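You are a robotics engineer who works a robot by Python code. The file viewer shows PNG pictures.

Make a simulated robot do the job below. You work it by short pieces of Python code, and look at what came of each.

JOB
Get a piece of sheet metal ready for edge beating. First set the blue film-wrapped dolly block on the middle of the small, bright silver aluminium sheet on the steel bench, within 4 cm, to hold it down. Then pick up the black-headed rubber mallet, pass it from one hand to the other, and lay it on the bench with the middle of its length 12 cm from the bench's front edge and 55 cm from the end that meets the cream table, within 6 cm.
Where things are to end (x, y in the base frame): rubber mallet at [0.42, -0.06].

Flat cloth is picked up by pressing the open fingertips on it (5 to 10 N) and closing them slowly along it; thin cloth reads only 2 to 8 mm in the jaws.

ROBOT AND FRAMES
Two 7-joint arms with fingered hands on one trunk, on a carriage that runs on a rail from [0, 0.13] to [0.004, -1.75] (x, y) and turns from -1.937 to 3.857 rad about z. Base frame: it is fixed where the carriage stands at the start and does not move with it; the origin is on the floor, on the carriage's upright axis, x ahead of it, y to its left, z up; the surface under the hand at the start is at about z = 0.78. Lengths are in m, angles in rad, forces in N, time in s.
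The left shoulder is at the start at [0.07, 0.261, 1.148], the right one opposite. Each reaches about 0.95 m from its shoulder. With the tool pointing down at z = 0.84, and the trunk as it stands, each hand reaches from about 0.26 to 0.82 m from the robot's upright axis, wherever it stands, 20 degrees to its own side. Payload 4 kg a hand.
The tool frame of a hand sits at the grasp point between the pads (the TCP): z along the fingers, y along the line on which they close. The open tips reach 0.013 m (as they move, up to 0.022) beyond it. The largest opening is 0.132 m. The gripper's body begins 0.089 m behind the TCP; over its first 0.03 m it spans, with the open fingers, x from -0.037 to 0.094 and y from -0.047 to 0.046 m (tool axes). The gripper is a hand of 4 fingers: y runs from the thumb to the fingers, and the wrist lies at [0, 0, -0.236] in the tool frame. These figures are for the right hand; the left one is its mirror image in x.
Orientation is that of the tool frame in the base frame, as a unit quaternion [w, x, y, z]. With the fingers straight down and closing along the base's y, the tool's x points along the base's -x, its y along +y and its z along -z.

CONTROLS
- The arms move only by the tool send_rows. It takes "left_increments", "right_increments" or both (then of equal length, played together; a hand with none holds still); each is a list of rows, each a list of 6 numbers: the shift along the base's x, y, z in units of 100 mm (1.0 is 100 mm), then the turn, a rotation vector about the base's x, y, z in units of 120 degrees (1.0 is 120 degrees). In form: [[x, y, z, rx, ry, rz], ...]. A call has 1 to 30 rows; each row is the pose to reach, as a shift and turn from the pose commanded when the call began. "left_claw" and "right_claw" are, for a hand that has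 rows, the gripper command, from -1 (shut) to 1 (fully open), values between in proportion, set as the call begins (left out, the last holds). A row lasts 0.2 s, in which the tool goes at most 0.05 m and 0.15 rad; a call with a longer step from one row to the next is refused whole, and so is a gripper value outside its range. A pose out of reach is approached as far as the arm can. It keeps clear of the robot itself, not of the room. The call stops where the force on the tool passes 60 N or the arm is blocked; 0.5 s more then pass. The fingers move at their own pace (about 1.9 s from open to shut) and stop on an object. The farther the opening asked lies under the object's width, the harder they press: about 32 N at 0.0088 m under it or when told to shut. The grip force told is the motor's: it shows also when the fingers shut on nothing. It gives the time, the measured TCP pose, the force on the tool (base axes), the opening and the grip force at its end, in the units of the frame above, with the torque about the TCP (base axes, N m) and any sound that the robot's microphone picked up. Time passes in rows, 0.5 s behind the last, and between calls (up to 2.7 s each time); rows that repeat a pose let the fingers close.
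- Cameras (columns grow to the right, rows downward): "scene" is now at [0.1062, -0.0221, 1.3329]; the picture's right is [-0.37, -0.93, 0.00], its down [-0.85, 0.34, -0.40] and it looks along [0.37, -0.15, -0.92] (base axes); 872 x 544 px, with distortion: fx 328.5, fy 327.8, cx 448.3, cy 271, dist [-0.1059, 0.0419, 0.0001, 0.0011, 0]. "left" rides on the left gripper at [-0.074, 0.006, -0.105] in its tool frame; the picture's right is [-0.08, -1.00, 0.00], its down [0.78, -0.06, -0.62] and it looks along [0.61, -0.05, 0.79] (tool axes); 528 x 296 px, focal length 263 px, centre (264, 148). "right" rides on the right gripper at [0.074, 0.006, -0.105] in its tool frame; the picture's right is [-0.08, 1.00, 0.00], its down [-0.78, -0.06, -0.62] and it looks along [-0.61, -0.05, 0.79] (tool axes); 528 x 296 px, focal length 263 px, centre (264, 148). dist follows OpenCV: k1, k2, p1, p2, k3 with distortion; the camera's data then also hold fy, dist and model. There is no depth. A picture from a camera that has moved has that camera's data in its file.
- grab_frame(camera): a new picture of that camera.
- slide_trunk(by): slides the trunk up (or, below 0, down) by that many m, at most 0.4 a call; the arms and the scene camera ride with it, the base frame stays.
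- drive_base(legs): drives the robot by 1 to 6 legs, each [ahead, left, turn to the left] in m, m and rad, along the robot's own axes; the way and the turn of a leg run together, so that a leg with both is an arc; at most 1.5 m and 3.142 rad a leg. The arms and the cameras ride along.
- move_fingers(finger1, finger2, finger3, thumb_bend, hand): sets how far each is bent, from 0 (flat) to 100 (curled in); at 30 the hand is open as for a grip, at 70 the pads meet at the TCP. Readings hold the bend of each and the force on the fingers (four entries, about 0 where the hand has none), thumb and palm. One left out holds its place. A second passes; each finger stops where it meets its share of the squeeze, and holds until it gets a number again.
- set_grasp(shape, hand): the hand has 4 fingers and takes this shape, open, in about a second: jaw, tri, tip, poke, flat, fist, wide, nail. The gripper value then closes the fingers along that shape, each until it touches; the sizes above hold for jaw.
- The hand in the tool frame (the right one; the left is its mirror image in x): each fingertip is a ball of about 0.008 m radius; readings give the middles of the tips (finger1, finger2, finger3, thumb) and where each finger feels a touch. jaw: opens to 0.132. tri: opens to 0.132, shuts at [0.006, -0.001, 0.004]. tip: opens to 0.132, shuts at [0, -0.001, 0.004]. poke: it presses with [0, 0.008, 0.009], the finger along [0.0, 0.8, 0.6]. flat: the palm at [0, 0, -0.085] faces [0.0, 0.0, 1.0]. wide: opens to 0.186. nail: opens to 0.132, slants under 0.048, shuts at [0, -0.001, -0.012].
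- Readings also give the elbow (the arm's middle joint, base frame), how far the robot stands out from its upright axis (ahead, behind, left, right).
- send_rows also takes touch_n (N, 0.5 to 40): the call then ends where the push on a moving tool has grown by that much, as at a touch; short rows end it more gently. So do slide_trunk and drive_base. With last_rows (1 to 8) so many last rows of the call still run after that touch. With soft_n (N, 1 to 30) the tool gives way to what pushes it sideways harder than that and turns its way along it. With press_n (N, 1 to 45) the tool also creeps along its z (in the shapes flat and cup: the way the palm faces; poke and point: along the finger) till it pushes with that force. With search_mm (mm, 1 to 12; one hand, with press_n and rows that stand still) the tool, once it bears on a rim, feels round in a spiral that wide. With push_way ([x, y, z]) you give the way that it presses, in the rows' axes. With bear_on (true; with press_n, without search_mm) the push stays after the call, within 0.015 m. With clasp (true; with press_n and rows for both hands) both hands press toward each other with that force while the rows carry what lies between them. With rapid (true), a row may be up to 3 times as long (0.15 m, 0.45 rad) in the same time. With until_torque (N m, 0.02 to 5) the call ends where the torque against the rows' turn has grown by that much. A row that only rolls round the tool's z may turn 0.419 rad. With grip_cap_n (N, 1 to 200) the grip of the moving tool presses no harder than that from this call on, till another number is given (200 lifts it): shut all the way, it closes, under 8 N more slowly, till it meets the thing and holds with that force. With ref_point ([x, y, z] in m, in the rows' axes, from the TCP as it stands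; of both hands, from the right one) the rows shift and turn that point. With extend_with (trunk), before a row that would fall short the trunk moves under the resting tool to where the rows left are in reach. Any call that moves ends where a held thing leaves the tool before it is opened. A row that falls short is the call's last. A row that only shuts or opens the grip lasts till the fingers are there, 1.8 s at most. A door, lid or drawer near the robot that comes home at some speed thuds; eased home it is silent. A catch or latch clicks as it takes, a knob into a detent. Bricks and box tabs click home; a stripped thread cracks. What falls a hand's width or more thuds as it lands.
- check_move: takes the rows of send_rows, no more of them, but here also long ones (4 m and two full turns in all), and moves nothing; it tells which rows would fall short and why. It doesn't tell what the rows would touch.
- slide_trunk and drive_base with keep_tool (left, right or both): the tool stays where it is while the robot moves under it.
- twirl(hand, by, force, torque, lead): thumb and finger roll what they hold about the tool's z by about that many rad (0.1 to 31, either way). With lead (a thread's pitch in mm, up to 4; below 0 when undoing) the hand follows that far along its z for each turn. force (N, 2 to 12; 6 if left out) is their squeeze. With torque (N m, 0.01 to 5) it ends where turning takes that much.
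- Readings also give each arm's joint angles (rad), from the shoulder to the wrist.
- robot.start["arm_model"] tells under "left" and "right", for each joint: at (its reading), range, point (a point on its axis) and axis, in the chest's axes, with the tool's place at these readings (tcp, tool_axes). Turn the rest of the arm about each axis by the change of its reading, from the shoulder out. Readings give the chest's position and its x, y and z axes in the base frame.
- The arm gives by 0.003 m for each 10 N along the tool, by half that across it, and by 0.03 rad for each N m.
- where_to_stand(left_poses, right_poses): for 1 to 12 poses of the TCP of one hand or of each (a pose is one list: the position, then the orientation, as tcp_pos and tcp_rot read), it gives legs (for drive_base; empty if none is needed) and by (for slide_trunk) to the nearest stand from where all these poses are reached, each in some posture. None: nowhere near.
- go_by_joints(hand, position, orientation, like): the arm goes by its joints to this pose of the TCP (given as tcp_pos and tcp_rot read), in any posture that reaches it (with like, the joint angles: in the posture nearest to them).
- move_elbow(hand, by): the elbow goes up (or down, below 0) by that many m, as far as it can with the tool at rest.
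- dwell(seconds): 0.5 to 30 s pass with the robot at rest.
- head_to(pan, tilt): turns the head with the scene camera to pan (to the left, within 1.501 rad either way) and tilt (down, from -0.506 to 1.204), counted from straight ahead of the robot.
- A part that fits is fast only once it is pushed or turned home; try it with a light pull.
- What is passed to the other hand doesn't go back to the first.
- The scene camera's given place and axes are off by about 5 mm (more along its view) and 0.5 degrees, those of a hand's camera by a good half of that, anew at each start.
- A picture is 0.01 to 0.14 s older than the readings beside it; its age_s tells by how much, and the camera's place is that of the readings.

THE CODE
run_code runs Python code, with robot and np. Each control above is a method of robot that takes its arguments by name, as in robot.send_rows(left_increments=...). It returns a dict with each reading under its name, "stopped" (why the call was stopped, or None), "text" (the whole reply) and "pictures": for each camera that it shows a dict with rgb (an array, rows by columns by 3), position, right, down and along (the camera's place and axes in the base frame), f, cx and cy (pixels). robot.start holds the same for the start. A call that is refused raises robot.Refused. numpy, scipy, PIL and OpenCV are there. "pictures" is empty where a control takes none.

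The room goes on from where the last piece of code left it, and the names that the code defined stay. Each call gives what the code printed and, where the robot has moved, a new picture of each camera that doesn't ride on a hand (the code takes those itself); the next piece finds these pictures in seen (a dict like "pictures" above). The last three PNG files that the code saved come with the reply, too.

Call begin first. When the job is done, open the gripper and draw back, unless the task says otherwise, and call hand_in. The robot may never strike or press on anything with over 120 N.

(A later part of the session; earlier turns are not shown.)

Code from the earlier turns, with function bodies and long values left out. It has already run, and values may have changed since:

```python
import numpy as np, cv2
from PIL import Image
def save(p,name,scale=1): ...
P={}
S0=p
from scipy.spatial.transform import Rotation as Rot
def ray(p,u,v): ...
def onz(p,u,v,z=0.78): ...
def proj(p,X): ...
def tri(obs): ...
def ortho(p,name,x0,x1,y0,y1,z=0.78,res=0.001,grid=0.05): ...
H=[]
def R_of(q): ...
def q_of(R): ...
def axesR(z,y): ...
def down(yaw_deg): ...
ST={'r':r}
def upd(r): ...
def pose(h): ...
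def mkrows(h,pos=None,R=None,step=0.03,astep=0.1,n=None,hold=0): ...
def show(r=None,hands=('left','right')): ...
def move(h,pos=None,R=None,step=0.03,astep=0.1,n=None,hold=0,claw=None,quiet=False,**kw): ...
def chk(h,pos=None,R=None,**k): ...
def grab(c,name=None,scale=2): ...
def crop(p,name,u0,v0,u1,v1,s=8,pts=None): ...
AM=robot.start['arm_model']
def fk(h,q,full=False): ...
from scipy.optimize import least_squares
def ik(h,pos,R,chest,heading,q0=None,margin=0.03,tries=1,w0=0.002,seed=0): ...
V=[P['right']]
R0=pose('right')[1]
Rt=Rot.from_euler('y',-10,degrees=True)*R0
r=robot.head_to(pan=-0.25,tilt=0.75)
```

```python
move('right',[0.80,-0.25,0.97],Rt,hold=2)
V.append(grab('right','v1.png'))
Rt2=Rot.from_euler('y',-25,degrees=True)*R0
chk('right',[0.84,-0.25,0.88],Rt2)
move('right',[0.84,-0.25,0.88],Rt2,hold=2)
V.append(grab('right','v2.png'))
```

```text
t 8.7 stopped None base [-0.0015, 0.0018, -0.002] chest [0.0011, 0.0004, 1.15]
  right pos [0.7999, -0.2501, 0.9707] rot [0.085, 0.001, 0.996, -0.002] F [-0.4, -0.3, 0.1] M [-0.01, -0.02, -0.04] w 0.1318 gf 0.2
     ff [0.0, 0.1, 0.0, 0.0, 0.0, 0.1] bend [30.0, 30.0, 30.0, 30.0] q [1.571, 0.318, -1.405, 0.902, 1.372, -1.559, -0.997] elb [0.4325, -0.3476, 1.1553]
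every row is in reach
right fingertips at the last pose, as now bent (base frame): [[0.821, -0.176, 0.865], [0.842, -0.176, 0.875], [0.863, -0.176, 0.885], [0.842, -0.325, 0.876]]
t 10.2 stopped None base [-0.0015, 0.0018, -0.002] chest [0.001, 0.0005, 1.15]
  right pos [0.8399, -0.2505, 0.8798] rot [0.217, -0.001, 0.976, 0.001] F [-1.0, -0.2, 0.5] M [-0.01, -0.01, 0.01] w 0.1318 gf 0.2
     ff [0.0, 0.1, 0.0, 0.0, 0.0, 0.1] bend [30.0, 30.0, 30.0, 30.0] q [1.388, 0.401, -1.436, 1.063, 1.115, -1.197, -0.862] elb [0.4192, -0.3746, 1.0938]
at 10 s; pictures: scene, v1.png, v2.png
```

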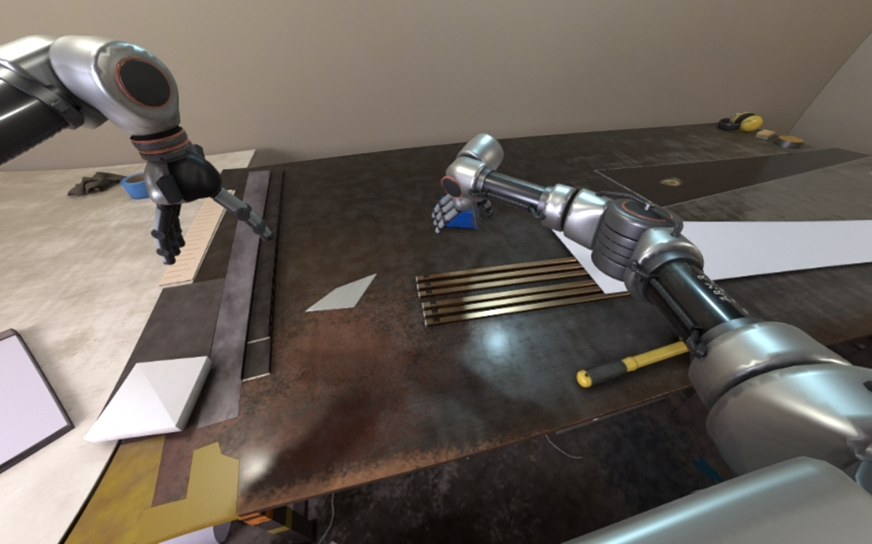

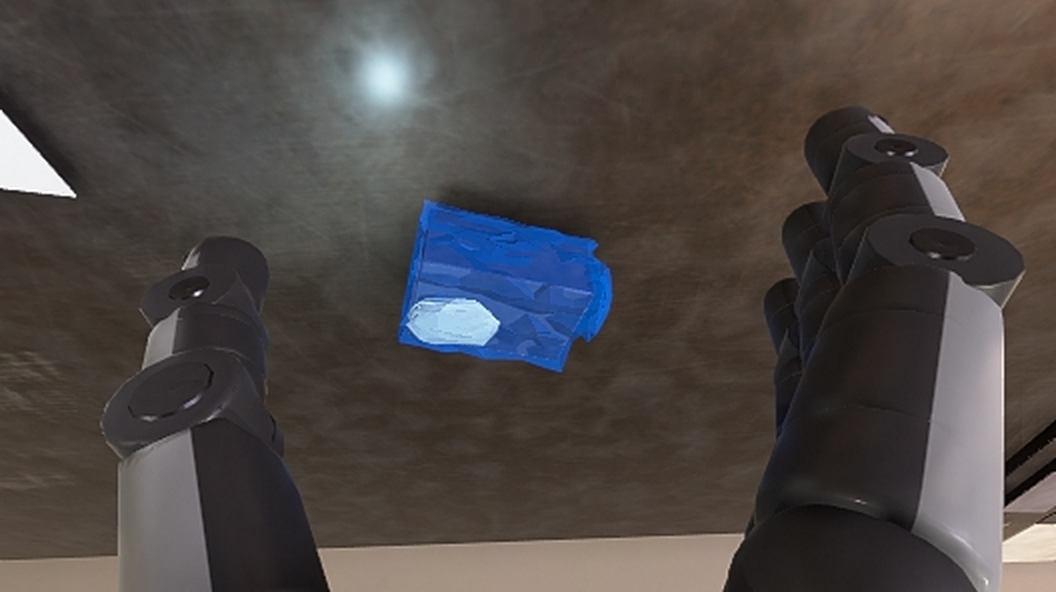

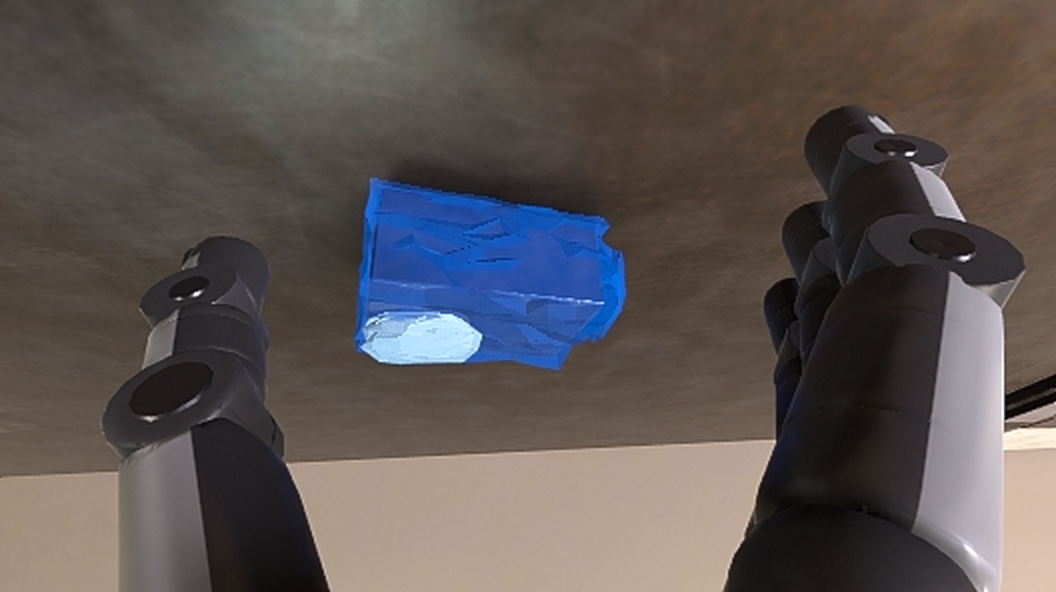

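```python
pts={'frontbot_R':[(207.5,172.5),(425/2,200/2),(371/2,178/2)],
'frontbot_L':[(265.5,185),(596/2,240/2),(602/2,217/2)],
'backtop_R':[(196.5,221),(399/2,343/2),(355/2,349/2)],
'backtop_L':[(254.5,232.3),(561/2,372/2),(559/2,369/2)],
'patch_L':[(231.5,214),(500/2,323/2),(482/2,338/2)],
'fronttop_L':[(262,205),(590/2,295/2),(603/2,302/2)],
'fronttop_R':[(206,194.5),(417/2,265/2),(372/2,280/2)],
'bump_L':[(271.5,199),(611/2,285/2),(626/2,285/2)]}
for k,v in pts.items():
    X,e=tri([(V[i],*v[i]) for i in range(3)]);print(k,X.round(4),e)
crop(V[2],'c0.png',165,75,325,200,7)
crop(V[1],'c1.png',185,90,320,200,8)
```

```text
frontbot_R [ 0.9192 -0.3271  0.7794] [array([0.8, 0.1]), array([-0.7, -0. ]), array([-0.6, -0.1])]
frontbot_L [ 0.9609 -0.2145  0.7825] [array([0.5, 0.3]), array([-1.2, -0.6]), array([0.7, 0.2])]
backtop_R [ 1.0036 -0.3591  0.8317] [array([0.5, 0.2]), array([-0.8, -0.2]), array([0.2, 0. ])]
backtop_L [ 1.0415 -0.2436  0.8384] [array([0.5, 0.1]), array([-0.3, -0.4]), array([-0.4,  0.4])]
patch_L [ 0.9745 -0.2817  0.8419] [array([0.4, 0.5]), array([-0.4, -0.7]), array([-0.2,  0.1])]
fronttop_L [ 0.9632 -0.2212  0.8321] [array([0.7, 0.1]), array([ 0.2, -0.8]), array([-1.6,  0.9])]
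fronttop_R [ 0.9321 -0.3267  0.8271] [array([-0.4,  0.5]), array([ 1.3, -0.4]), array([-1.1, -0.5])]
bump_L [ 0.9673 -0.2056  0.819 ] [array([-0.7,  1.9]), array([ 0.4, -1.7]), array([ 0.7, -1.3])]
at 10 s; pictures: c0.png, c1.png
```

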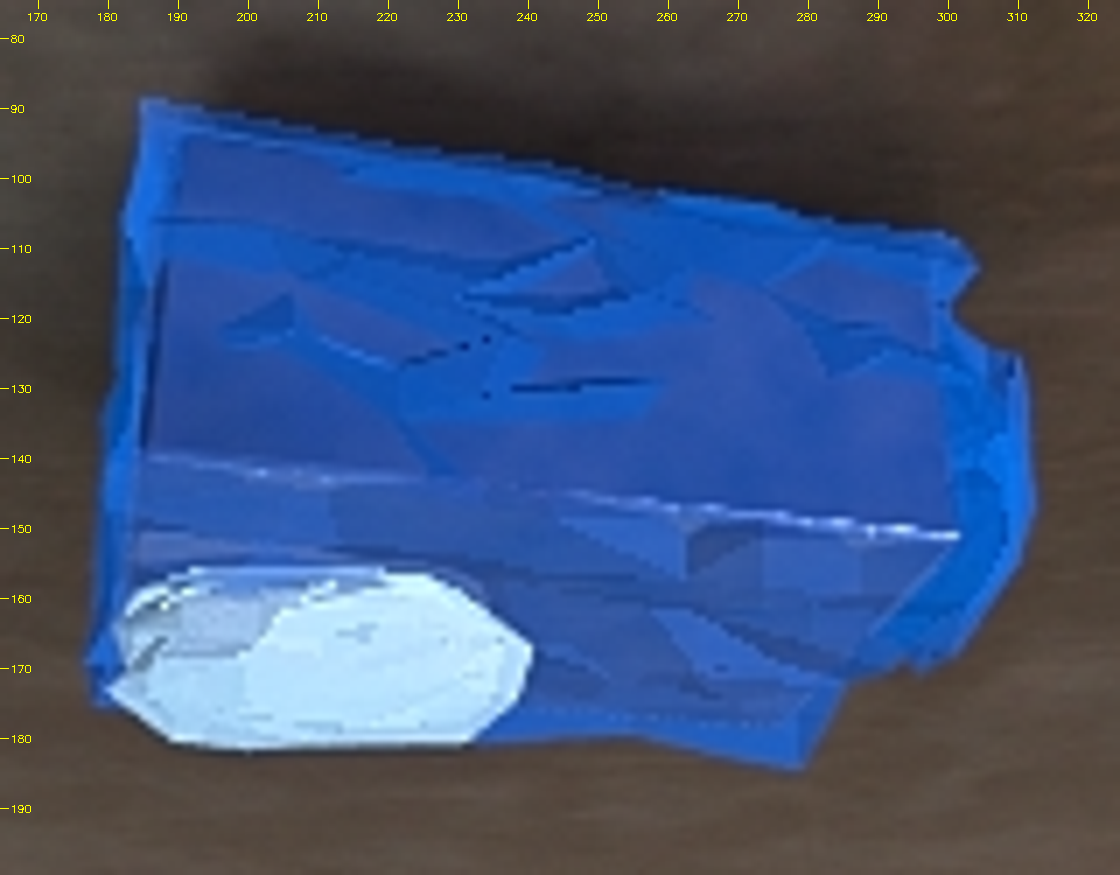

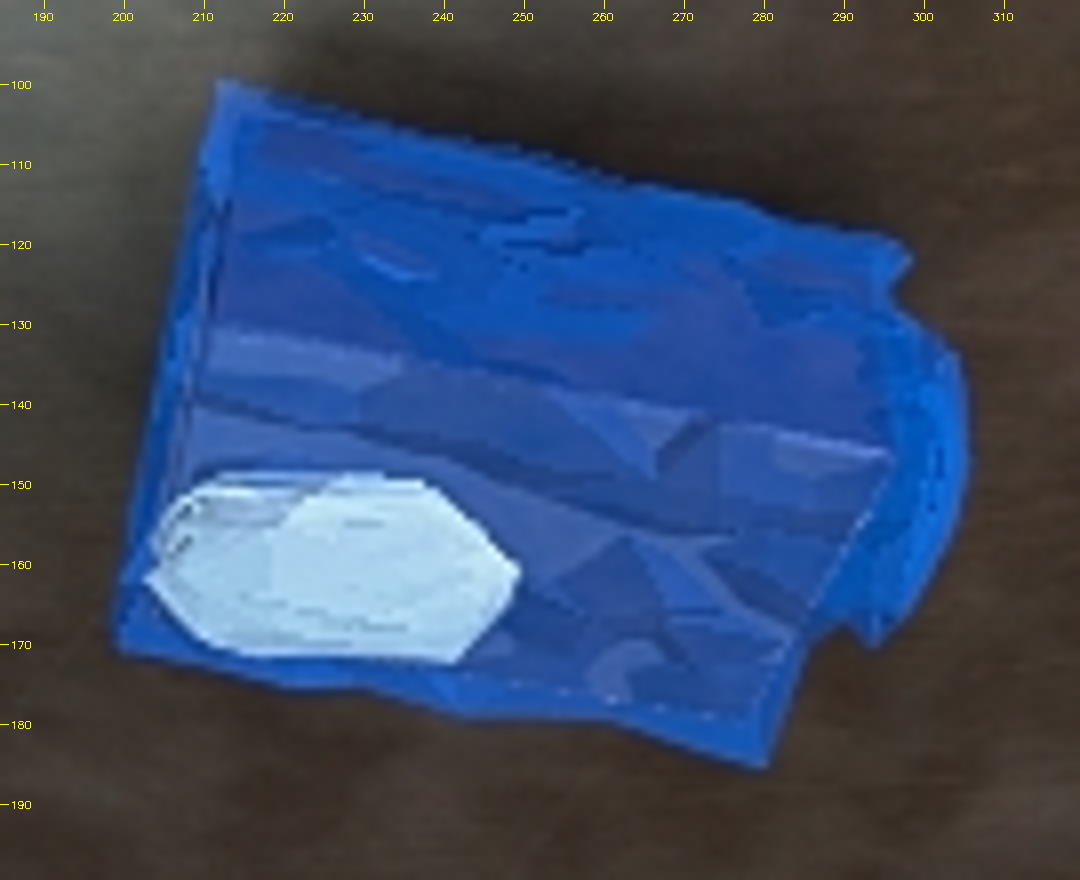

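```python
C=np.array([0.981,-0.286,0.803]);a=np.radians(70.5)
Lx=np.array([np.cos(a),np.sin(a),0]);Sx=np.array([np.sin(a),-np.cos(a),0])
def gR(sgn,lean_s,lean_l):
    z=np.array([0,0,-1.])
    R=axesR(z,sgn*Sx)
    R=Rot.from_rotvec(-Sx*np.radians(-lean_l))*R   # fingers point toward +Lx
    R=Rot.from_rotvec(-Lx*np.radians(lean_s))*R    # fingers point toward +Sx
    return R
print(gR(1,10,0).as_matrix()[:,2],gR(1,0,10).as_matrix()[:,2])
for ls,ll in [(0,15),(5,10),(10,0),(10,10),(10,20),(15,0),(15,15),(20,0)]:
    for sgn in (1,-1):
        R=gR(sgn,ls,ll)
        w=robot.where_to_stand(right_poses=[list(C)+q_of(R),list(C+[0,0,0.06])+q_of(R)])
        print(ls,ll,sgn,'wrist',(C-0.236*R.as_matrix()[:,2]).round(3),w['text'].replace('\n',' '))
```

```text
[ 0.16368798 -0.05796495 -0.98480775] [ 0.05796495  0.16368798 -0.98480775]
0 15 1 wrist [ 0.961 -0.344  1.031] legs: None by: None
0 15 -1 wrist [ 0.961 -0.344  1.031] legs: None by: None
5 10 1 wrist [ 0.948 -0.318  1.035] legs: None by: None
5 10 -1 wrist [ 0.948 -0.318  1.035] legs: None by: None
10 0 1 wrist [ 0.942 -0.272  1.035] legs: None by: None
10 0 -1 wrist [ 0.942 -0.272  1.035] legs: None by: None
10 10 1 wrist [ 0.929 -0.311  1.032] legs: [[0.0003, -0.1508, 0.0], [0.0, 0.0, 1.047]] by: -0.1
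10 10 -1 wrist [ 0.929 -0.311  1.032] legs: [[0.0003, -0.1508, 0.0], [0.0, 0.0, 1.047]] by: -0.1
10 20 1 wrist [ 0.918 -0.349  1.021] legs: [[0.0005, -0.223, 0.0], [0.0, 0.0, 1.047]] by: -0.1
10 20 -1 wrist [ 0.918 -0.349  1.021] legs: [[0.0005, -0.223, 0.0], [0.0, 0.0, 1.047]] by: -0.1
15 0 1 wrist [ 0.923 -0.266  1.031] legs: [[0.0003, -0.148, 0.0], [0.0, 0.0, 1.047]] by: -0.1
15 0 -1 wrist [ 0.923 -0.266  1.031] legs: [[0.0003, -0.148, 0.0], [0.0, 0.0, 1.047]] by: -0.1
15 15 1 wrist [ 0.905 -0.324  1.023] legs: [[0.0005, -0.223, 0.0], [0.0, 0.0, 1.047]] by: -0.1
15 15 -1 wrist [ 0.905 -0.324  1.023] legs: [[0.0005, -0.223, 0.0], [0.0, 0.0, 1.047]] by: -0.1
20 0 1 wrist [ 0.905 -0.259  1.025] legs: [[0.0003, -0.148, 0.0], [0.0, 0.0, 1.047]] by: -0.1
20 0 -1 wrist [ 0.905 -0.259  1.025] legs: [[0.0003, -0.148, 0.0], [0.0, 0.0, 1.047]] by: -0.1
at 10 s; pictures: scene
```

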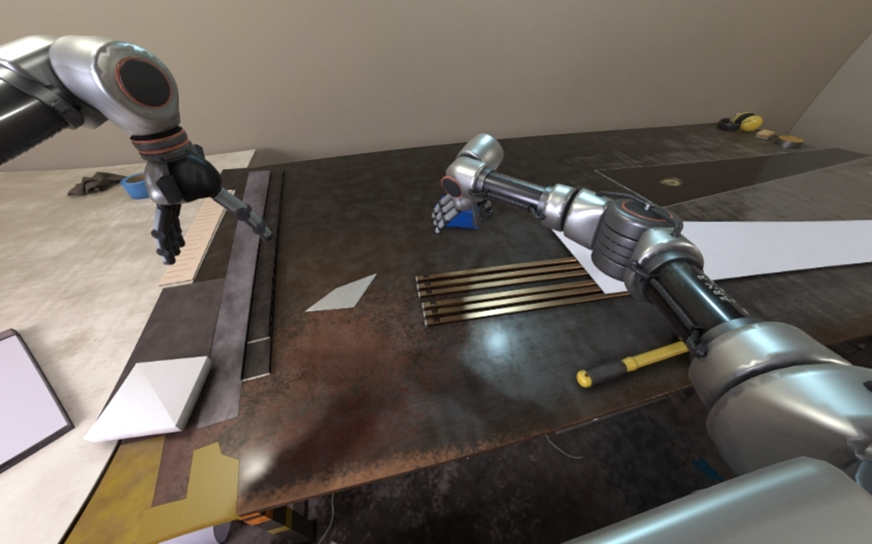

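```python
move('right',[0.70,-0.25,1.0],down(90),hold=1)
for c in (0.8,0.6,0.4,0.2,0,-0.3,-0.6):
    r=move('right',n=3,claw=c,quiet=True)
    print(c,r['right_gripper_width'],r['right_fingertips'],r['right_bend'])
move('right',n=4,claw=1,quiet=True)
r=upd(robot.head_to(pan=1.5,tilt=0.7)); p=grab('scene','h0.png',1.5)
for hd,by,cz in [(1.047,-0.15,1.08),(1.2,-0.25,1.08),(1.3,-0.3,1.08)]:
  for ls,ll in [(5,10),(8,10),(10,10)]:
    for sgn in (1,-1):
        print(hd,by,ls,ll,sgn,ik('right',C+[0,0,0.01],gR(sgn,ls,ll),[0,by,cz],hd,q0=[1.5,1.2,-1.4,0.6,1.3,-1.4,-1 -1.9 if sgn==1 else 0.3]))
```

```text
t 12.2 stopped None base [-0.0015, 0.0018, -0.002] chest [-0.0004, -0.0002, 1.1462]
  right pos [0.7007, -0.2493, 1.0006] rot [0.003, -0.001, 1.0, 0.0] F [0.0, 0.6, 0.0] M [-0.01, 0.01, -0.02] w 0.1318 gf 0.0
     ff [0.1, 0.0, 0.0, 0.0, 0.0, 0.1] bend [30.0, 30.0, 30.0, 30.0] q [1.595, 0.517, -1.349, 1.339, 1.531, -1.799, -0.752] elb [0.408, -0.4177, 1.1625]
0.8 0.1165 [[0.0233, 0.0664, 0.0059], [0.0, 0.0658, 0.0061], [-0.0223, 0.066, 0.0058], [0.0, -0.0667, 0.0055]] [35.0, 35.0, 35.0, 35.0]
0.6 0.1049 [[0.0231, 0.0603, 0.0062], [0.0002, 0.0598, 0.0064], [-0.023, 0.0598, 0.0062], [0.0005, -0.0623, 0.0036]] [38.0, 38.0, 38.0, 39.0]
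0.4 0.0912 [[0.0229, 0.054, 0.0055], [0.0, 0.0541, 0.0066], [-0.0236, 0.0542, 0.0057], [-0.0003, -0.0547, 0.0039]] [42.0, 42.0, 42.0, 44.0]
0.2 0.0784 [[0.0239, 0.0472, 0.0059], [0.0002, 0.0474, 0.0062], [-0.0223, 0.0475, 0.0067], [-0.0001, -0.0483, 0.0034]] [46.0, 46.0, 46.0, 47.0]
0 0.0656 [[0.0233, 0.0406, 0.0054], [0.0005, 0.0405, 0.0046], [-0.0231, 0.0417, 0.0048], [-0.0001, -0.0421, 0.0036]] [50.0, 50.0, 50.0, 50.0]
-0.3 0.0459 [[0.0225, 0.0316, 0.0047], [0.0002, 0.031, 0.0048], [-0.0227, 0.031, 0.0053], [0.0, -0.033, 0.0037]] [56.0, 56.0, 56.0, 56.0]
-0.6 0.0258 [[0.023, 0.0209, 0.0045], [0.0002, 0.0206, 0.0051], [-0.0226, 0.0213, 0.005], [-0.0004, -0.0225, 0.0033]] [62.0, 62.0, 62.0, 62.0]
1.047 -0.15 5 10 1 (np.float64(0.0011), array([-0.87,  1.81, -0.21,  0.51, -0.33,  1.14, -2.97]), array([ 0.617, -0.332,  1.108]))
1.047 -0.15 5 10 -1 (np.float64(0.0001), array([ 1.36,  1.51, -1.45,  0.88,  1.69, -1.31, -2.41]), array([ 0.608, -0.36 ,  1.073]))
1.047 -0.15 8 10 1 (np.float64(0.0005), array([-0.65,  1.85, -0.49,  0.66, -0.28,  1.01, -2.97]), array([ 0.612, -0.337,  1.132]))
1.047 -0.15 8 10 -1 (np.float64(0.0001), array([ 1.39,  1.57, -1.51,  0.99,  1.66, -1.25, -2.35]), array([ 0.6  , -0.378,  1.076]))
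1.047 -0.15 10 10 1 (np.float64(0.0003), array([-0.56,  1.87, -0.6 ,  0.74, -0.26,  0.93, -2.97]), array([ 0.61 , -0.338,  1.146]))
1.047 -0.15 10 10 -1 (np.float64(0.0001), array([ 1.4 ,  1.59, -1.53,  1.06,  1.63, -1.21, -2.3 ]), array([ 0.595, -0.387,  1.077]))
1.2 -0.25 5 10 1 (np.float64(0.0003), array([-0.51,  1.89, -0.86,  0.74, -0.02,  1.  , -2.97]), array([ 0.629, -0.351,  1.151]))
1.2 -0.25 5 10 -1 (np.float64(0.0001), array([ 1.44,  1.64, -1.57,  1.01,  1.69, -1.28, -2.26]), array([ 0.619, -0.411,  1.079]))
1.2 -0.25 8 10 1 (np.float64(0.0002), array([-0.43,  1.93, -0.93,  0.84, -0.03,  0.89, -2.97]), array([ 0.625, -0.352,  1.168]))
1.2 -0.25 8 10 -1 (np.float64(0.0001), array([ 1.45,  1.68, -1.6 ,  1.1 ,  1.64, -1.23, -2.19]), array([ 0.613, -0.425,  1.08 ]))
1.2 -0.25 10 10 1 (np.float64(0.0002), array([-0.4 ,  1.95, -0.97,  0.9 , -0.03,  0.82, -2.97]), array([ 0.622, -0.352,  1.178]))
1.2 -0.25 10 10 -1 (np.float64(0.0001), array([ 1.45,  1.71, -1.6 ,  1.16,  1.6 , -1.19, -2.15]), array([ 0.61 , -0.433,  1.081]))
1.3 -0.3 5 10 1 (np.float64(0.0002), array([-0.36,  1.89, -1.09,  0.78,  0.06,  0.97, -2.97]), array([ 0.632, -0.356,  1.16 ]))
1.3 -0.3 5 10 -1 (np.float64(0.0001), array([ 1.51,  1.72, -1.64,  1.03,  1.68, -1.27, -2.21]), array([ 0.623, -0.426,  1.08 ]))
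1.3 -0.3 8 10 1 (np.float64(0.0002), array([-0.3 ,  1.93, -1.13,  0.88,  0.05,  0.86, -2.97]), array([ 0.628, -0.356,  1.175]))
1.3 -0.3 8 10 -1 (np.float64(0.0001), array([ 1.5 ,  1.76, -1.64,  1.12,  1.62, -1.22, -2.15]), array([ 0.618, -0.439,  1.081]))
1.3 -0.3 10 10 1 (np.float64(0.0001), array([-0.28,  1.95, -1.16,  0.94,  0.04,  0.79, -2.97]), array([ 0.625, -0.356,  1.184]))
1.3 -0.3 10 10 -1 (np.float64(0.0001), array([ 1.48,  1.78, -1.64,  1.18,  1.59, -1.19, -2.11]), array([ 0.615, -0.447,  1.082]))
at 27 s; pictures: scene, h0.png
```

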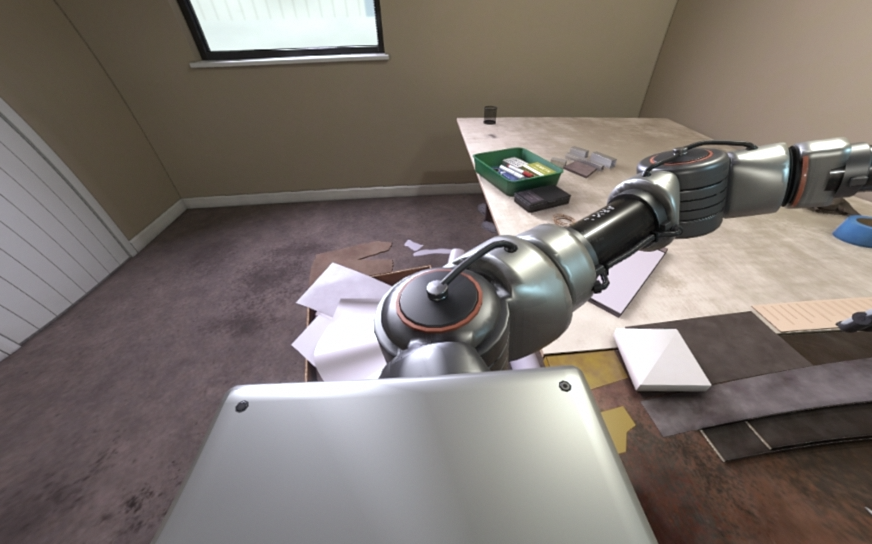

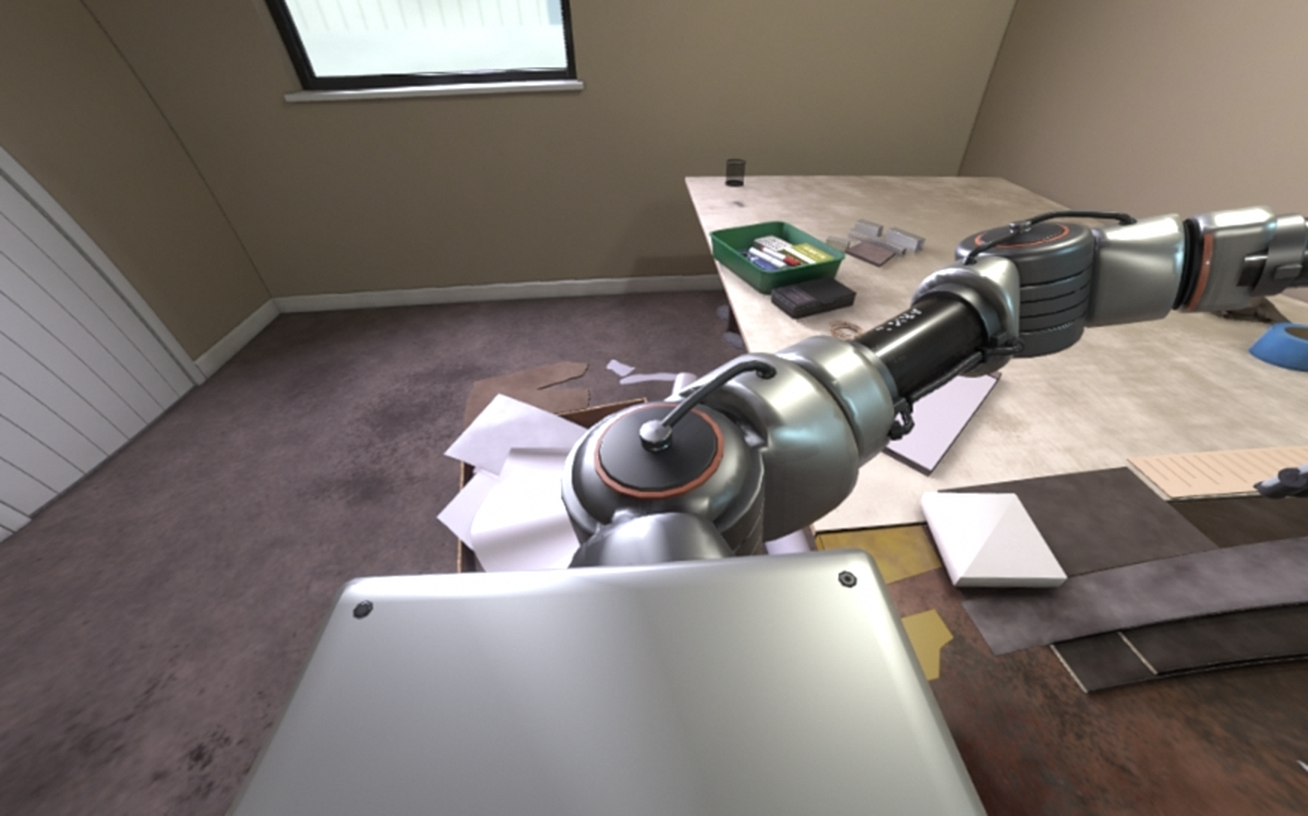

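```python
r=upd(robot.head_to(pan=-0.6,tilt=0.8))
r=upd(robot.drive_base(legs=[[0,-0.25,0]]));show()
r=upd(robot.drive_base(legs=[[0,0,0.5]]));show()
print(r['stands out'])
```

```text
t 31.5 stopped None base [0.0004, -0.2535, -0.001] chest [0.0001, -0.2531, 1.1456]
  left pos [0.6262, -0.0122, 1.0579] rot [0.0, 0.0, 1.0, 0.0] F [-0.2, 0.1, 0.2] M [-0.01, -0.02, 0.0] w 0.1318 gf 0.1
     ff [0.1, 0.0, 0.0, 0.1, 0.0, 0.0] bend [30.0, 30.0, 30.0, 30.0] q [1.665, 0.6, -1.292, 1.218, -1.613, 1.911, -0.951] elb [0.3904, 0.1958, 1.1821]
  right pos [0.6995, -0.5017, 0.9993] rot [0.003, 0.0, 1.0, 0.0] F [-0.6, 0.2, -0.4] M [0.02, -0.05, 0.03] w 0.1314 gf 0.0
     ff [0.1, 0.1, 0.1, 0.1, 0.1, 0.0] bend [30.0, 30.0, 30.0, 30.0] q [1.595, 0.517, -1.349, 1.339, 1.532, -1.801, -0.752] elb [0.4093, -0.6708, 1.1624]
t 33.5 stopped None base [0.0024, -0.2564, 0.497] chest [-0.0002, -0.2524, 1.1448]
  left pos [0.4364, 0.2579, 1.0574] rot [0.0, -0.247, 0.969, 0.001] F [-0.4, 0.0, -0.3] M [-0.01, 0.01, -0.01] w 0.1318 gf 0.1
     ff [0.1, 0.0, 0.0, 0.0, 0.0, 0.0] bend [30.0, 30.0, 30.0, 30.0] q [1.665, 0.6, -1.29, 1.218, -1.613, 1.909, -0.951] elb [0.1281, 0.3286, 1.1844]
  right pos [0.7339, -0.1361, 0.9996] rot [0.002, -0.247, 0.969, 0.001] F [0.7, 0.1, -0.1] M [0.04, 0.02, 0.03] w 0.1314 gf 0.1
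     ff [0.0, 0.0, 0.0, 0.0, 0.0, 0.0] bend [30.0, 30.0, 30.0, 30.0] q [1.595, 0.517, -1.349, 1.337, 1.532, -1.801, -0.752] elb [0.5576, -0.4252, 1.1598]
[0.749, 0.922, 0.578, 1.56]
at 33 s; pictures: scene
```

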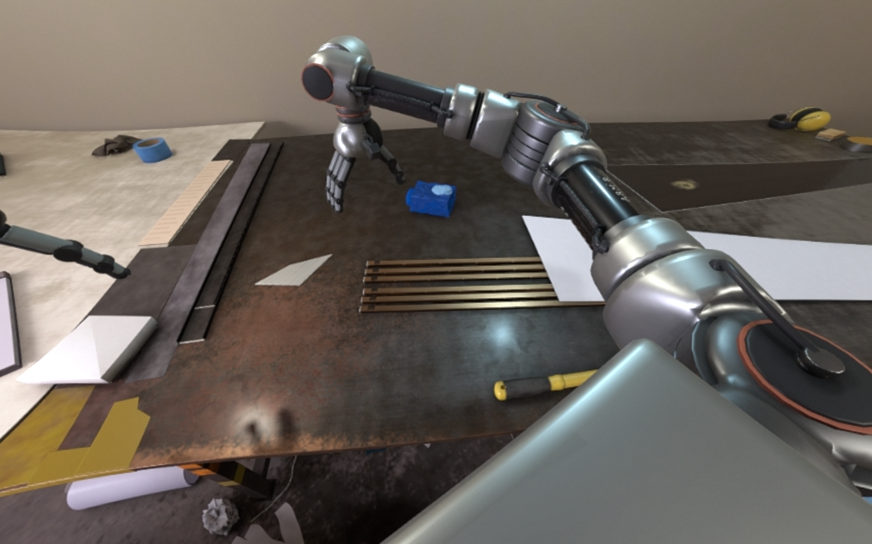

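```python
r=upd(robot.drive_base(legs=[[0,0,0.7]],keep_tool='right'));show()
r=upd(robot.head_to(pan=-1.05,tilt=0.7))
r=upd(robot.slide_trunk(by=-0.05));show()
for ls,ll in [(0,0),(0,10),(3,8),(5,5),(5,10),(8,10)]:
    print(ls,ll);chk('right',C+[0,0,0.0],gR(1,ls,ll))
```

```text
t 39.6 stopped None base [0.0038, -0.2499, 1.196] chest [-0.0, -0.2508, 1.1435]
  left pos [0.0076, 0.4181, 1.0587] rot [0.0, -0.563, 0.827, 0.0] F [0.6, -1.2, -0.8] M [0.02, -0.01, 0.02] w 0.1318 gf 0.0
     ff [0.0, 0.0, 0.0, 0.0, 0.0, 0.0] bend [30.0, 30.0, 30.0, 30.0] q [1.669, 0.6, -1.29, 1.215, -1.613, 1.913, -0.951] elb [-0.2716, 0.2798, 1.1859]
  right pos [0.7347, -0.1375, 0.9989] rot [0.002, -0.247, 0.969, 0.002] F [-0.6, 0.3, 0.6] M [0.03, -0.03, -0.01] w 0.1314 gf 0.3
     ff [0.0, 0.1, 0.0, 0.0, 0.1, 0.1] bend [30.0, 30.0, 30.0, 30.0] q [1.487, 1.737, -1.229, 1.988, 1.689, -1.798, -0.606] elb [0.6036, -0.4466, 1.1566]
t 42.1 stopped None base [0.0038, -0.2499, 1.196] chest [-0.0, -0.2515, 1.0948]
  left pos [0.0071, 0.4181, 1.0078] rot [0.0, -0.563, 0.827, 0.0] F [-0.3, 0.0, -0.2] M [-0.03, 0.0, -0.01] w 0.1318 gf 0.0
     ff [0.1, 0.1, 0.0, 0.1, 0.0, 0.1] bend [30.0, 30.0, 30.0, 30.0] q [1.663, 0.599, -1.283, 1.216, -1.618, 1.915, -0.951] elb [-0.2739, 0.2799, 1.1327]
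  right pos [0.7338, -0.1369, 0.9505] rot [0.002, -0.247, 0.969, 0.003] F [-0.1, 0.6, 0.4] M [-0.03, -0.02, -0.01] w 0.1314 gf 0.0
     ff [0.0, 0.0, 0.0, 0.1, 0.1, 0.0] bend [30.0, 30.0, 30.0, 30.0] q [1.511, 1.737, -1.253, 1.99, 1.686, -1.798, -0.604] elb [0.6021, -0.4477, 1.1064]
0 0
every row is in reach
right fingertips at the last pose, as now bent (base frame): [[1.058, -0.289, 0.798], [1.051, -0.311, 0.798], [1.043, -0.332, 0.798], [0.909, -0.26, 0.8]]
0 10
every row is in reach
right fingertips at the last pose, as now bent (base frame): [[1.059, -0.288, 0.802], [1.051, -0.31, 0.798], [1.043, -0.331, 0.794], [0.91, -0.26, 0.8]]
3 8
every row is in reach
right fingertips at the last pose, as now bent (base frame): [[1.059, -0.288, 0.805], [1.051, -0.31, 0.801], [1.044, -0.332, 0.798], [0.91, -0.26, 0.796]]
5 5
every row is in reach
right fingertips at the last pose, as now bent (base frame): [[1.059, -0.289, 0.806], [1.051, -0.31, 0.804], [1.044, -0.332, 0.802], [0.91, -0.26, 0.793]]
5 10
every row is in reach
right fingertips at the last pose, as now bent (base frame): [[1.058, -0.288, 0.808], [1.051, -0.31, 0.804], [1.044, -0.331, 0.8], [0.91, -0.26, 0.793]]
8 10
every row is in reach
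right fingertips at the last pose, as now bent (base frame): [[1.058, -0.288, 0.812], [1.051, -0.31, 0.808], [1.044, -0.331, 0.804], [0.911, -0.26, 0.789]]
at 42 s; pictures: scene
```

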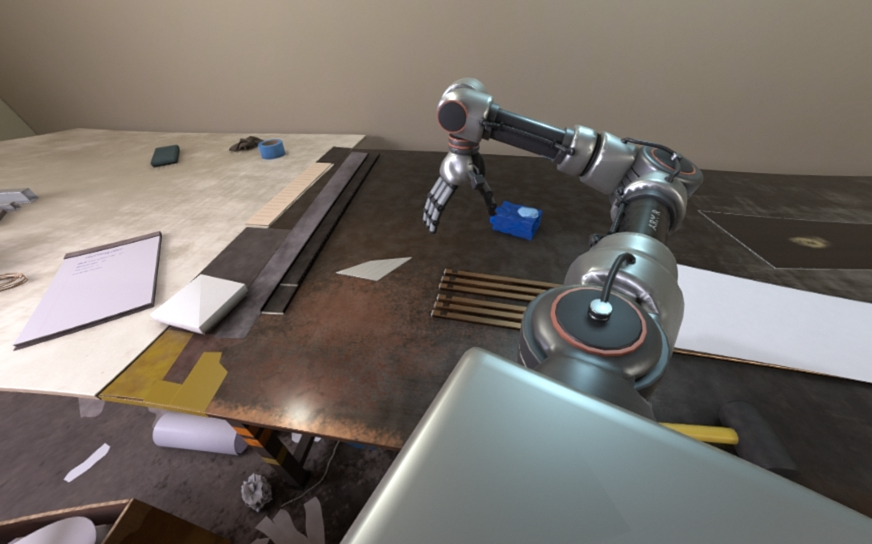

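```python
Rg=gR(1,3,0)
pre=C+[0,0,0.10]-0.005*Sx
chk('right',pre,Rg)
move('right',pre,Rg,astep=0.12,hold=2)
V.append(grab('right','v1.png'))
box=np.array([[0.9192,-0.3271],[0.9609,-0.2145],[1.0415,-0.2436],[1.0036,-0.3591]])
B8=np.array([list(b)+[z] for z in (0.78,0.834) for b in box])
crop(V[-1],'c0.png',100,0,430,200,4,pts=proj(V[-1],B8))
```

```text
every row is in reach
right fingertips at the last pose, as now bent (base frame): [[1.054, -0.287, 0.901], [1.046, -0.309, 0.901], [1.039, -0.331, 0.901], [0.905, -0.259, 0.896]]
t 47.0 stopped None base [0.0038, -0.2499, 1.196] chest [0.0012, -0.2511, 1.0941]
  right pos [0.9763, -0.2833, 0.9022] rot [0.019, 0.815, 0.579, 0.016] F [0.4, 0.2, -0.8] M [0.0, -0.02, 0.01] w 0.1314 gf 0.1
     ff [0.0, 0.0, 0.0, 0.0, 0.1, 0.0] bend [30.0, 30.0, 30.0, 30.0] q [1.351, 1.497, -1.143, 0.843, 1.384, -1.679, 0.862] elb [0.6358, -0.3637, 1.0933]
at 47 s; pictures: scene, v1.png, c0.png
```

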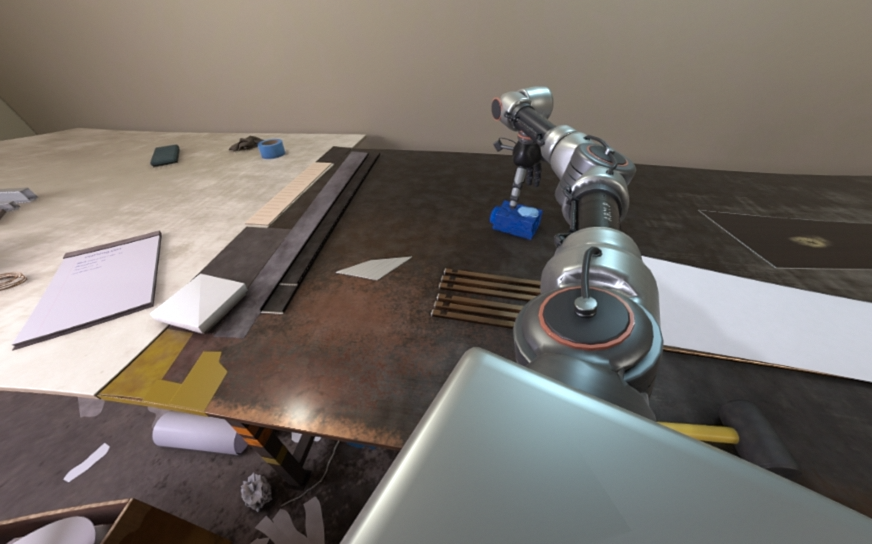

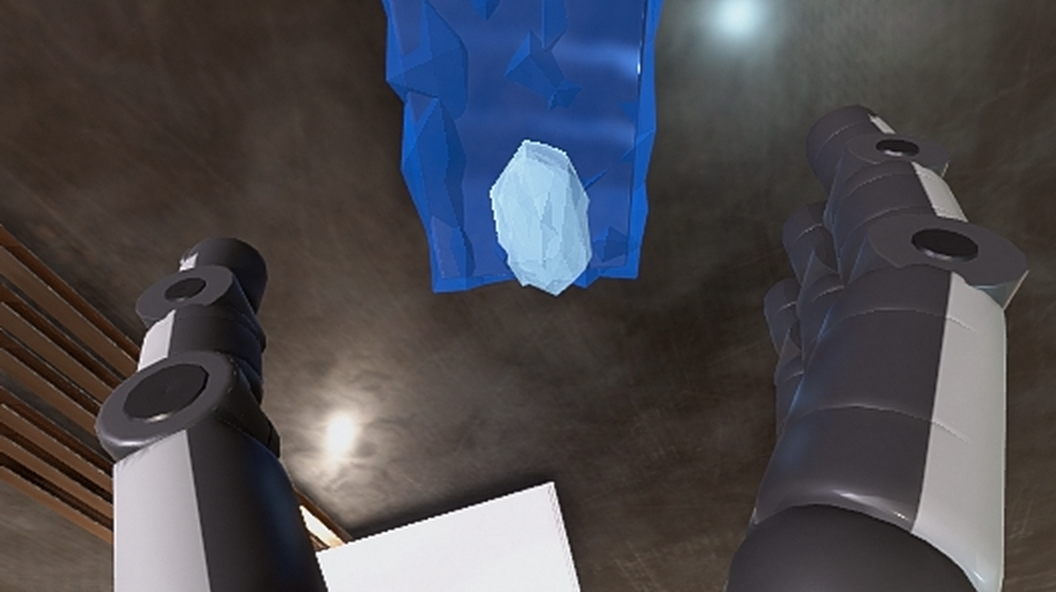

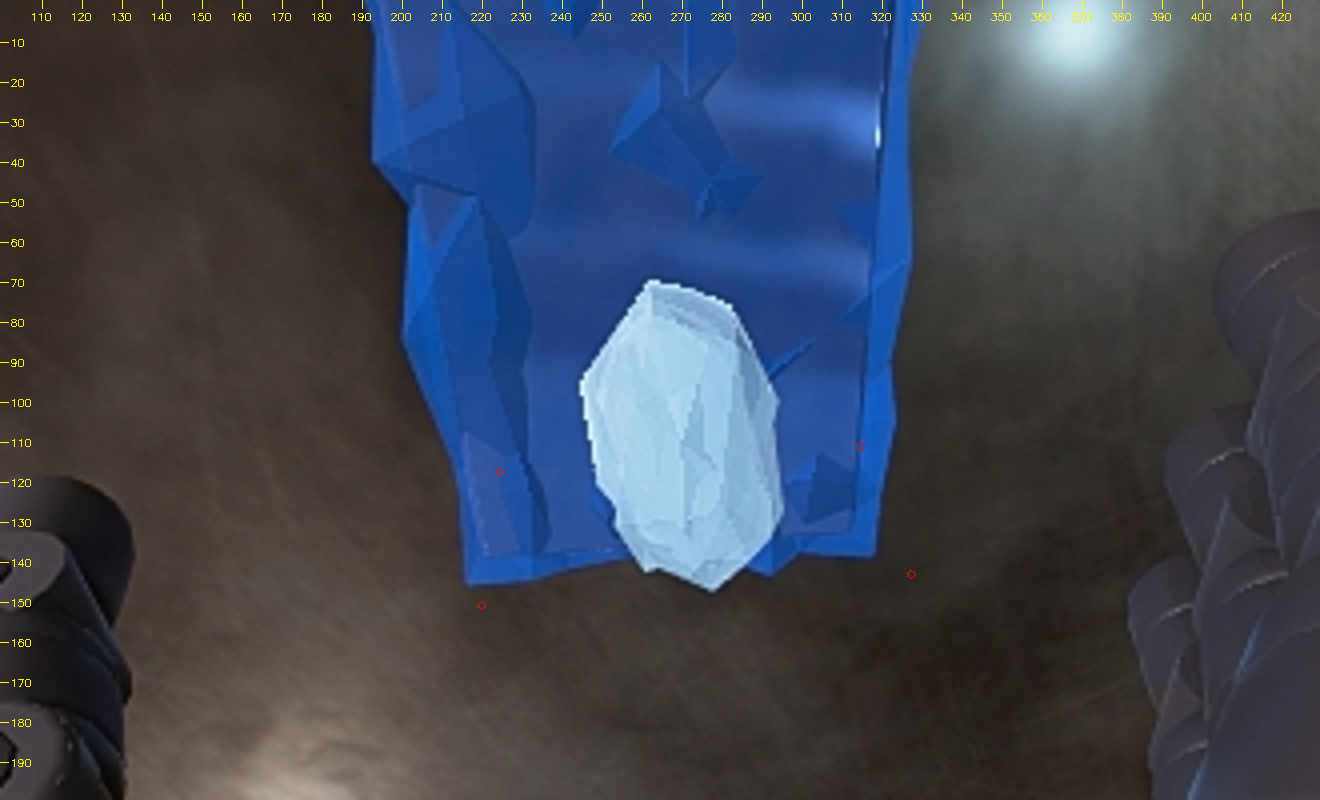

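```python
X,e=tri([(V[i],*pts['backtop_R'][i]) for i in range(3)]+[(V[3],318.5,138.5)]);print(X,e)
X,e=tri([(V[i],*pts['fronttop_R'][i]) for i in range(3)]+[(V[3],221,138.5)]);print(X,e)
for uv in [(221,138.5),(312.5,132),(321,2),(197,2)]:
    X=onz(V[3],*uv,0.829);print(uv,X.round(4),'S',((X-C)@Sx).round(4),'L',((X-C)@Lx).round(4))
X=np.array([0.9632,-0.2212,0.8321]);print('frontL S',(X-C)@Sx,'L',(X-C)@Lx)
```

```text
[ 0.99876258 -0.35623569  0.83383883] [array([ 1.1, -0.5]), array([ 0. , -1.2]), array([1. , 0.1]), array([2.4, 4.1])]
[ 0.92530981 -0.32283873  0.83186191] [array([ 0.4, -0.1]), array([ 2.6, -1.8]), array([0. , 0.3]), array([2.9, 4.6])]
(221, 138.5) [ 0.9242 -0.3194  0.829 ] S -0.0423 L -0.0504
(312.5, 132) [ 0.9954 -0.3464  0.829 ] S 0.0338 L -0.0521
(321, 2) [ 1.0288 -0.2568  0.829 ] S 0.0353 L 0.0435
(197, 2) [ 0.9607 -0.2261  0.829 ] S -0.0391 L 0.0497
frontL S -0.03840970301978915 L 0.055141406528412
at 47 s; pictures: none, as the robot has not moved
```

```python
C2=C-0.003*Sx+0.002*Lx
Rg=gR(1,2,0)
move('right',C2+[0,0,0.05],Rg,step=0.02)
r=move('right',C2+[0,0,0.0],Rg,step=0.01,touch_n=6)
if r['stopped'] is None:
    r=move('right',n=10,claw=-1)
    print(r['right_fingertips']);print(r['text'])
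p=grab('right','v1.png')
```

```text
t 48.2 stopped None base [0.0038, -0.2499, 1.196] chest [0.0009, -0.2514, 1.0941]
  right pos [0.9773, -0.2846, 0.8543] rot [0.016, 0.818, 0.575, 0.007] F [0.1, 0.0, 0.0] M [0.04, -0.03, -0.01] w 0.1314 gf 0.1
     ff [0.0, 0.1, 0.0, 0.1, 0.1, 0.0] bend [30.0, 30.0, 30.0, 30.0] q [1.243, 1.471, -1.183, 0.778, 1.475, -1.574, 0.843] elb [0.6321, -0.3525, 1.0827]
t 50.7 stopped None base [0.0038, -0.2499, 1.196] chest [0.001, -0.2515, 1.0941]
  right pos [0.9805, -0.2828, 0.8014] rot [0.012, 0.818, 0.575, 0.014] F [-0.4, -0.3, 0.2] M [-0.01, 0.0, 0.03] w 0.1314 gf 0.0
     ff [0.0, 0.1, 0.1, 0.0, 0.1, 0.0] bend [30.0, 30.0, 30.0, 30.0] q [1.114, 1.45, -1.215, 0.749, 1.583, -1.436, 0.833] elb [0.6367, -0.3514, 1.0718]
t 55.5 stopped None base [0.0038, -0.2499, 1.196] chest [0.0011, -0.2513, 1.0941]
  right pos [0.9805, -0.282, 0.8021] rot [0.014, 0.818, 0.575, 0.012] F [-0.9, 0.1, 0.9] M [-0.02, -0.02, 0.0] w 0.0812 gf 31.5
     ff [10.2, 10.0, 10.0, 0.1, 30.6, 0.1] bend [44.0, 44.0, 44.0, 47.0] q [1.114, 1.449, -1.215, 0.747, 1.583, -1.436, 0.833] elb [0.6376, -0.3522, 1.0725]
  >> right_touch: [[0.0227, 0.0466, 0.004], [0.0005, 0.045, 0.0046], [-0.0236, 0.0448, 0.0055], [-0.0001, -0.0429, 0.0044]]
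[[0.0229, 0.0511, 0.0055], [0.0001, 0.0505, 0.0049], [-0.0231, 0.0496, 0.0047], [-0.0003, -0.0487, 0.0038]]
time_s: 55.5
left_tcp_pos: [0.0072, 0.4184, 1.0075]
left_tcp_rot: [0.0, -0.563, 0.827, 0.0]
left_ft_force: [0.2, 0.7, -0.4]
left_mean force: [-0.01, 0.05, 0.04]
left_moment: [-0.02, -0.01, 0.0]
left_gripper_width: 0.1318
left_finger_force: 0.2
left_shape: jaw
left_bend: [30.0, 30.0, 30.0, 30.0]
left_finger forces: [0.0, 0.0, 0.1, 0.1, 0.1, 0.0]
left_fingertips: [[-0.0234, 0.074, 0.0049], [0.0001, 0.0735, 0.0054], [0.0228, 0.0747, 0.0053], [-0.0002, -0.0762, 0.004]]
left_joint angles: [1.665, 0.599, -1.283, 1.215, -1.616, 1.918, -0.951]
left_elbow: [-0.2735, 0.2767, 1.1341]
right_tcp_pos: [0.9805, -0.282, 0.8021]
right_tcp_rot: [0.014, 0.818, 0.575, 0.012]
right_ft_force: [-0.9, 0.1, 0.9]
right_mean force: [0.29, 0.07, 0.0]
right_moment: [-0.02, -0.02, 0.0]
right_gripper_width: 0.0812
right_finger_force: 31.5
right_shape: jaw
right_bend: [44.0, 44.0, 44.0, 47.0]
right_finger forces: [10.2, 10.0, 10.0, 0.1, 30.6, 0.1]
right_fingertips: [[0.0229, 0.0511, 0.0055], [0.0001, 0.0505, 0.0049], [-0.0231, 0.0496, 0.0047], [-0.0003, -0.0487, 0.0038]]
right_touch: [[0.0227, 0.0466, 0.004], [0.0005, 0.045, 0.0046], [-0.0236, 0.0448, 0.0055], [-0.0001, -0.0429, 0.0044]]
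right_joint angles: [1.114, 1.449, -1.215, 0.747, 1.583, -1.436, 0.833]
right_elbow: [0.6376, -0.3522, 1.0725]
right joints allow a turn about the tool's z of: [2.094, -3.84]
trunk travel left (down, up): [-0.571, 0.369]
robot x, y, heading: [0.0038, -0.2499, 1.196]
stands out: [0.727, 1.634, 0.525, 0.996]
chest position: [0.0011, -0.2513, 1.0941]
chest axes: [[0.3651, 0.931, -0.0001], [-0.931, 0.3651, 0.0], [0.0001, 0.0001, 1.0]]
head pan, tilt: [-1.052, 0.7]
at 55 s; pictures: scene, v1.png
```

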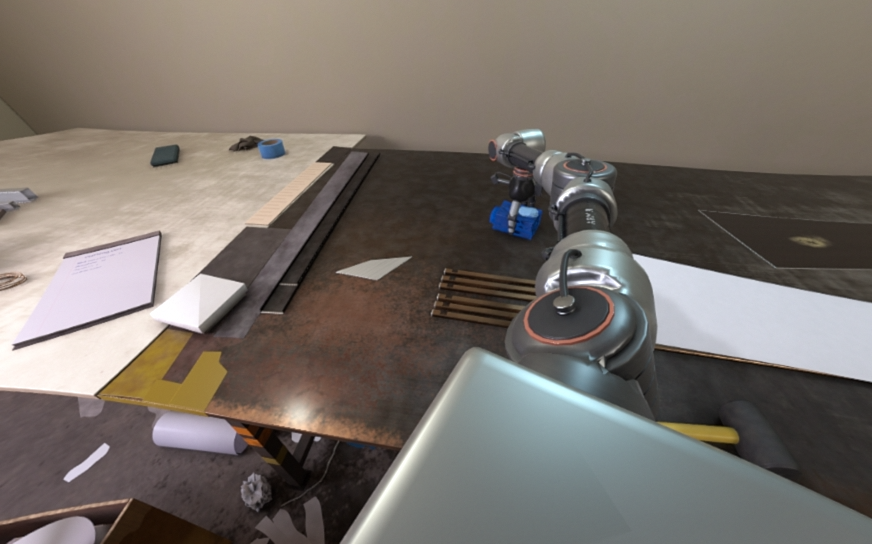

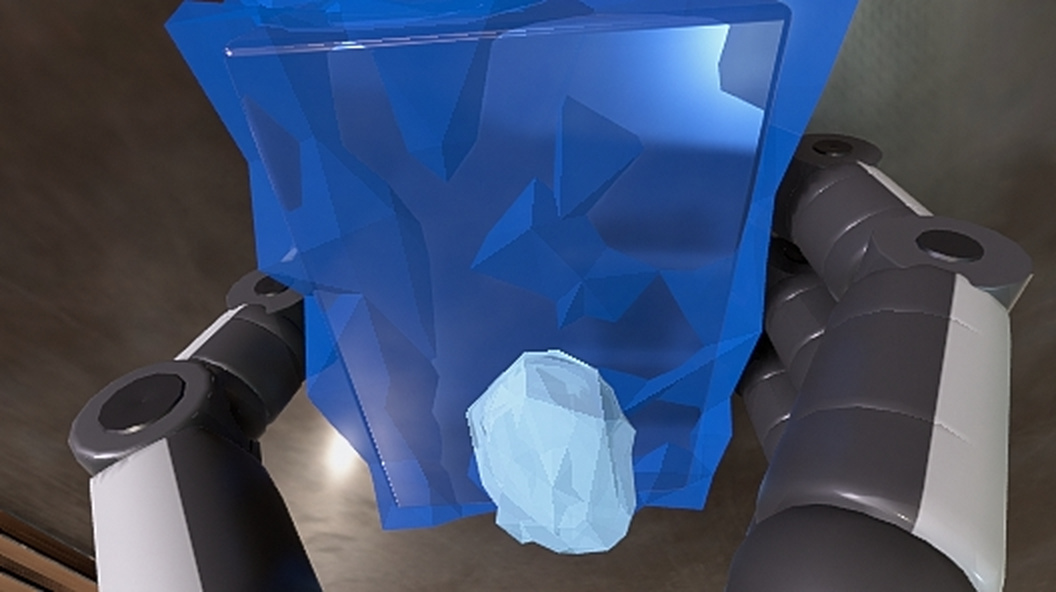

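```python
Gp=p; gp0,gR0=pose('right')
r=move('right',gp0+[-0.003,0,0.025],step=0.005,hold=3)
print(r['right_mean force'],r.get('right_touch'))
p=grab('right','v1.png')
```

```text
t 57.3 stopped None base [0.0038, -0.2499, 1.196] chest [0.0046, -0.2513, 1.093]
  right pos [0.9814, -0.282, 0.8136] rot [0.012, 0.816, 0.578, 0.01] F [0.3, -0.4, -31.1] M [0.0, -0.01, -0.01] w 0.0815 gf 31.8
     ff [10.9, 10.5, 10.6, 0.0, 30.9, 0.1] bend [44.0, 44.0, 44.0, 47.0] q [1.133, 1.477, -1.196, 0.796, 1.56, -1.473, 0.85] elb [0.6355, -0.3589, 1.0752]
  >> right_touch: [[0.0226, 0.0462, 0.005], [-0.0002, 0.0451, 0.0041], [-0.0231, 0.0455, 0.0051], [-0.0006, -0.0427, 0.0041]]
[1.08, -0.13, -30.83] [[0.0226, 0.0462, 0.005], [-0.0002, 0.0451, 0.0041], [-0.0231, 0.0455, 0.0051], [-0.0006, -0.0427, 0.0041]]
at 57 s; pictures: scene, v1.png
```

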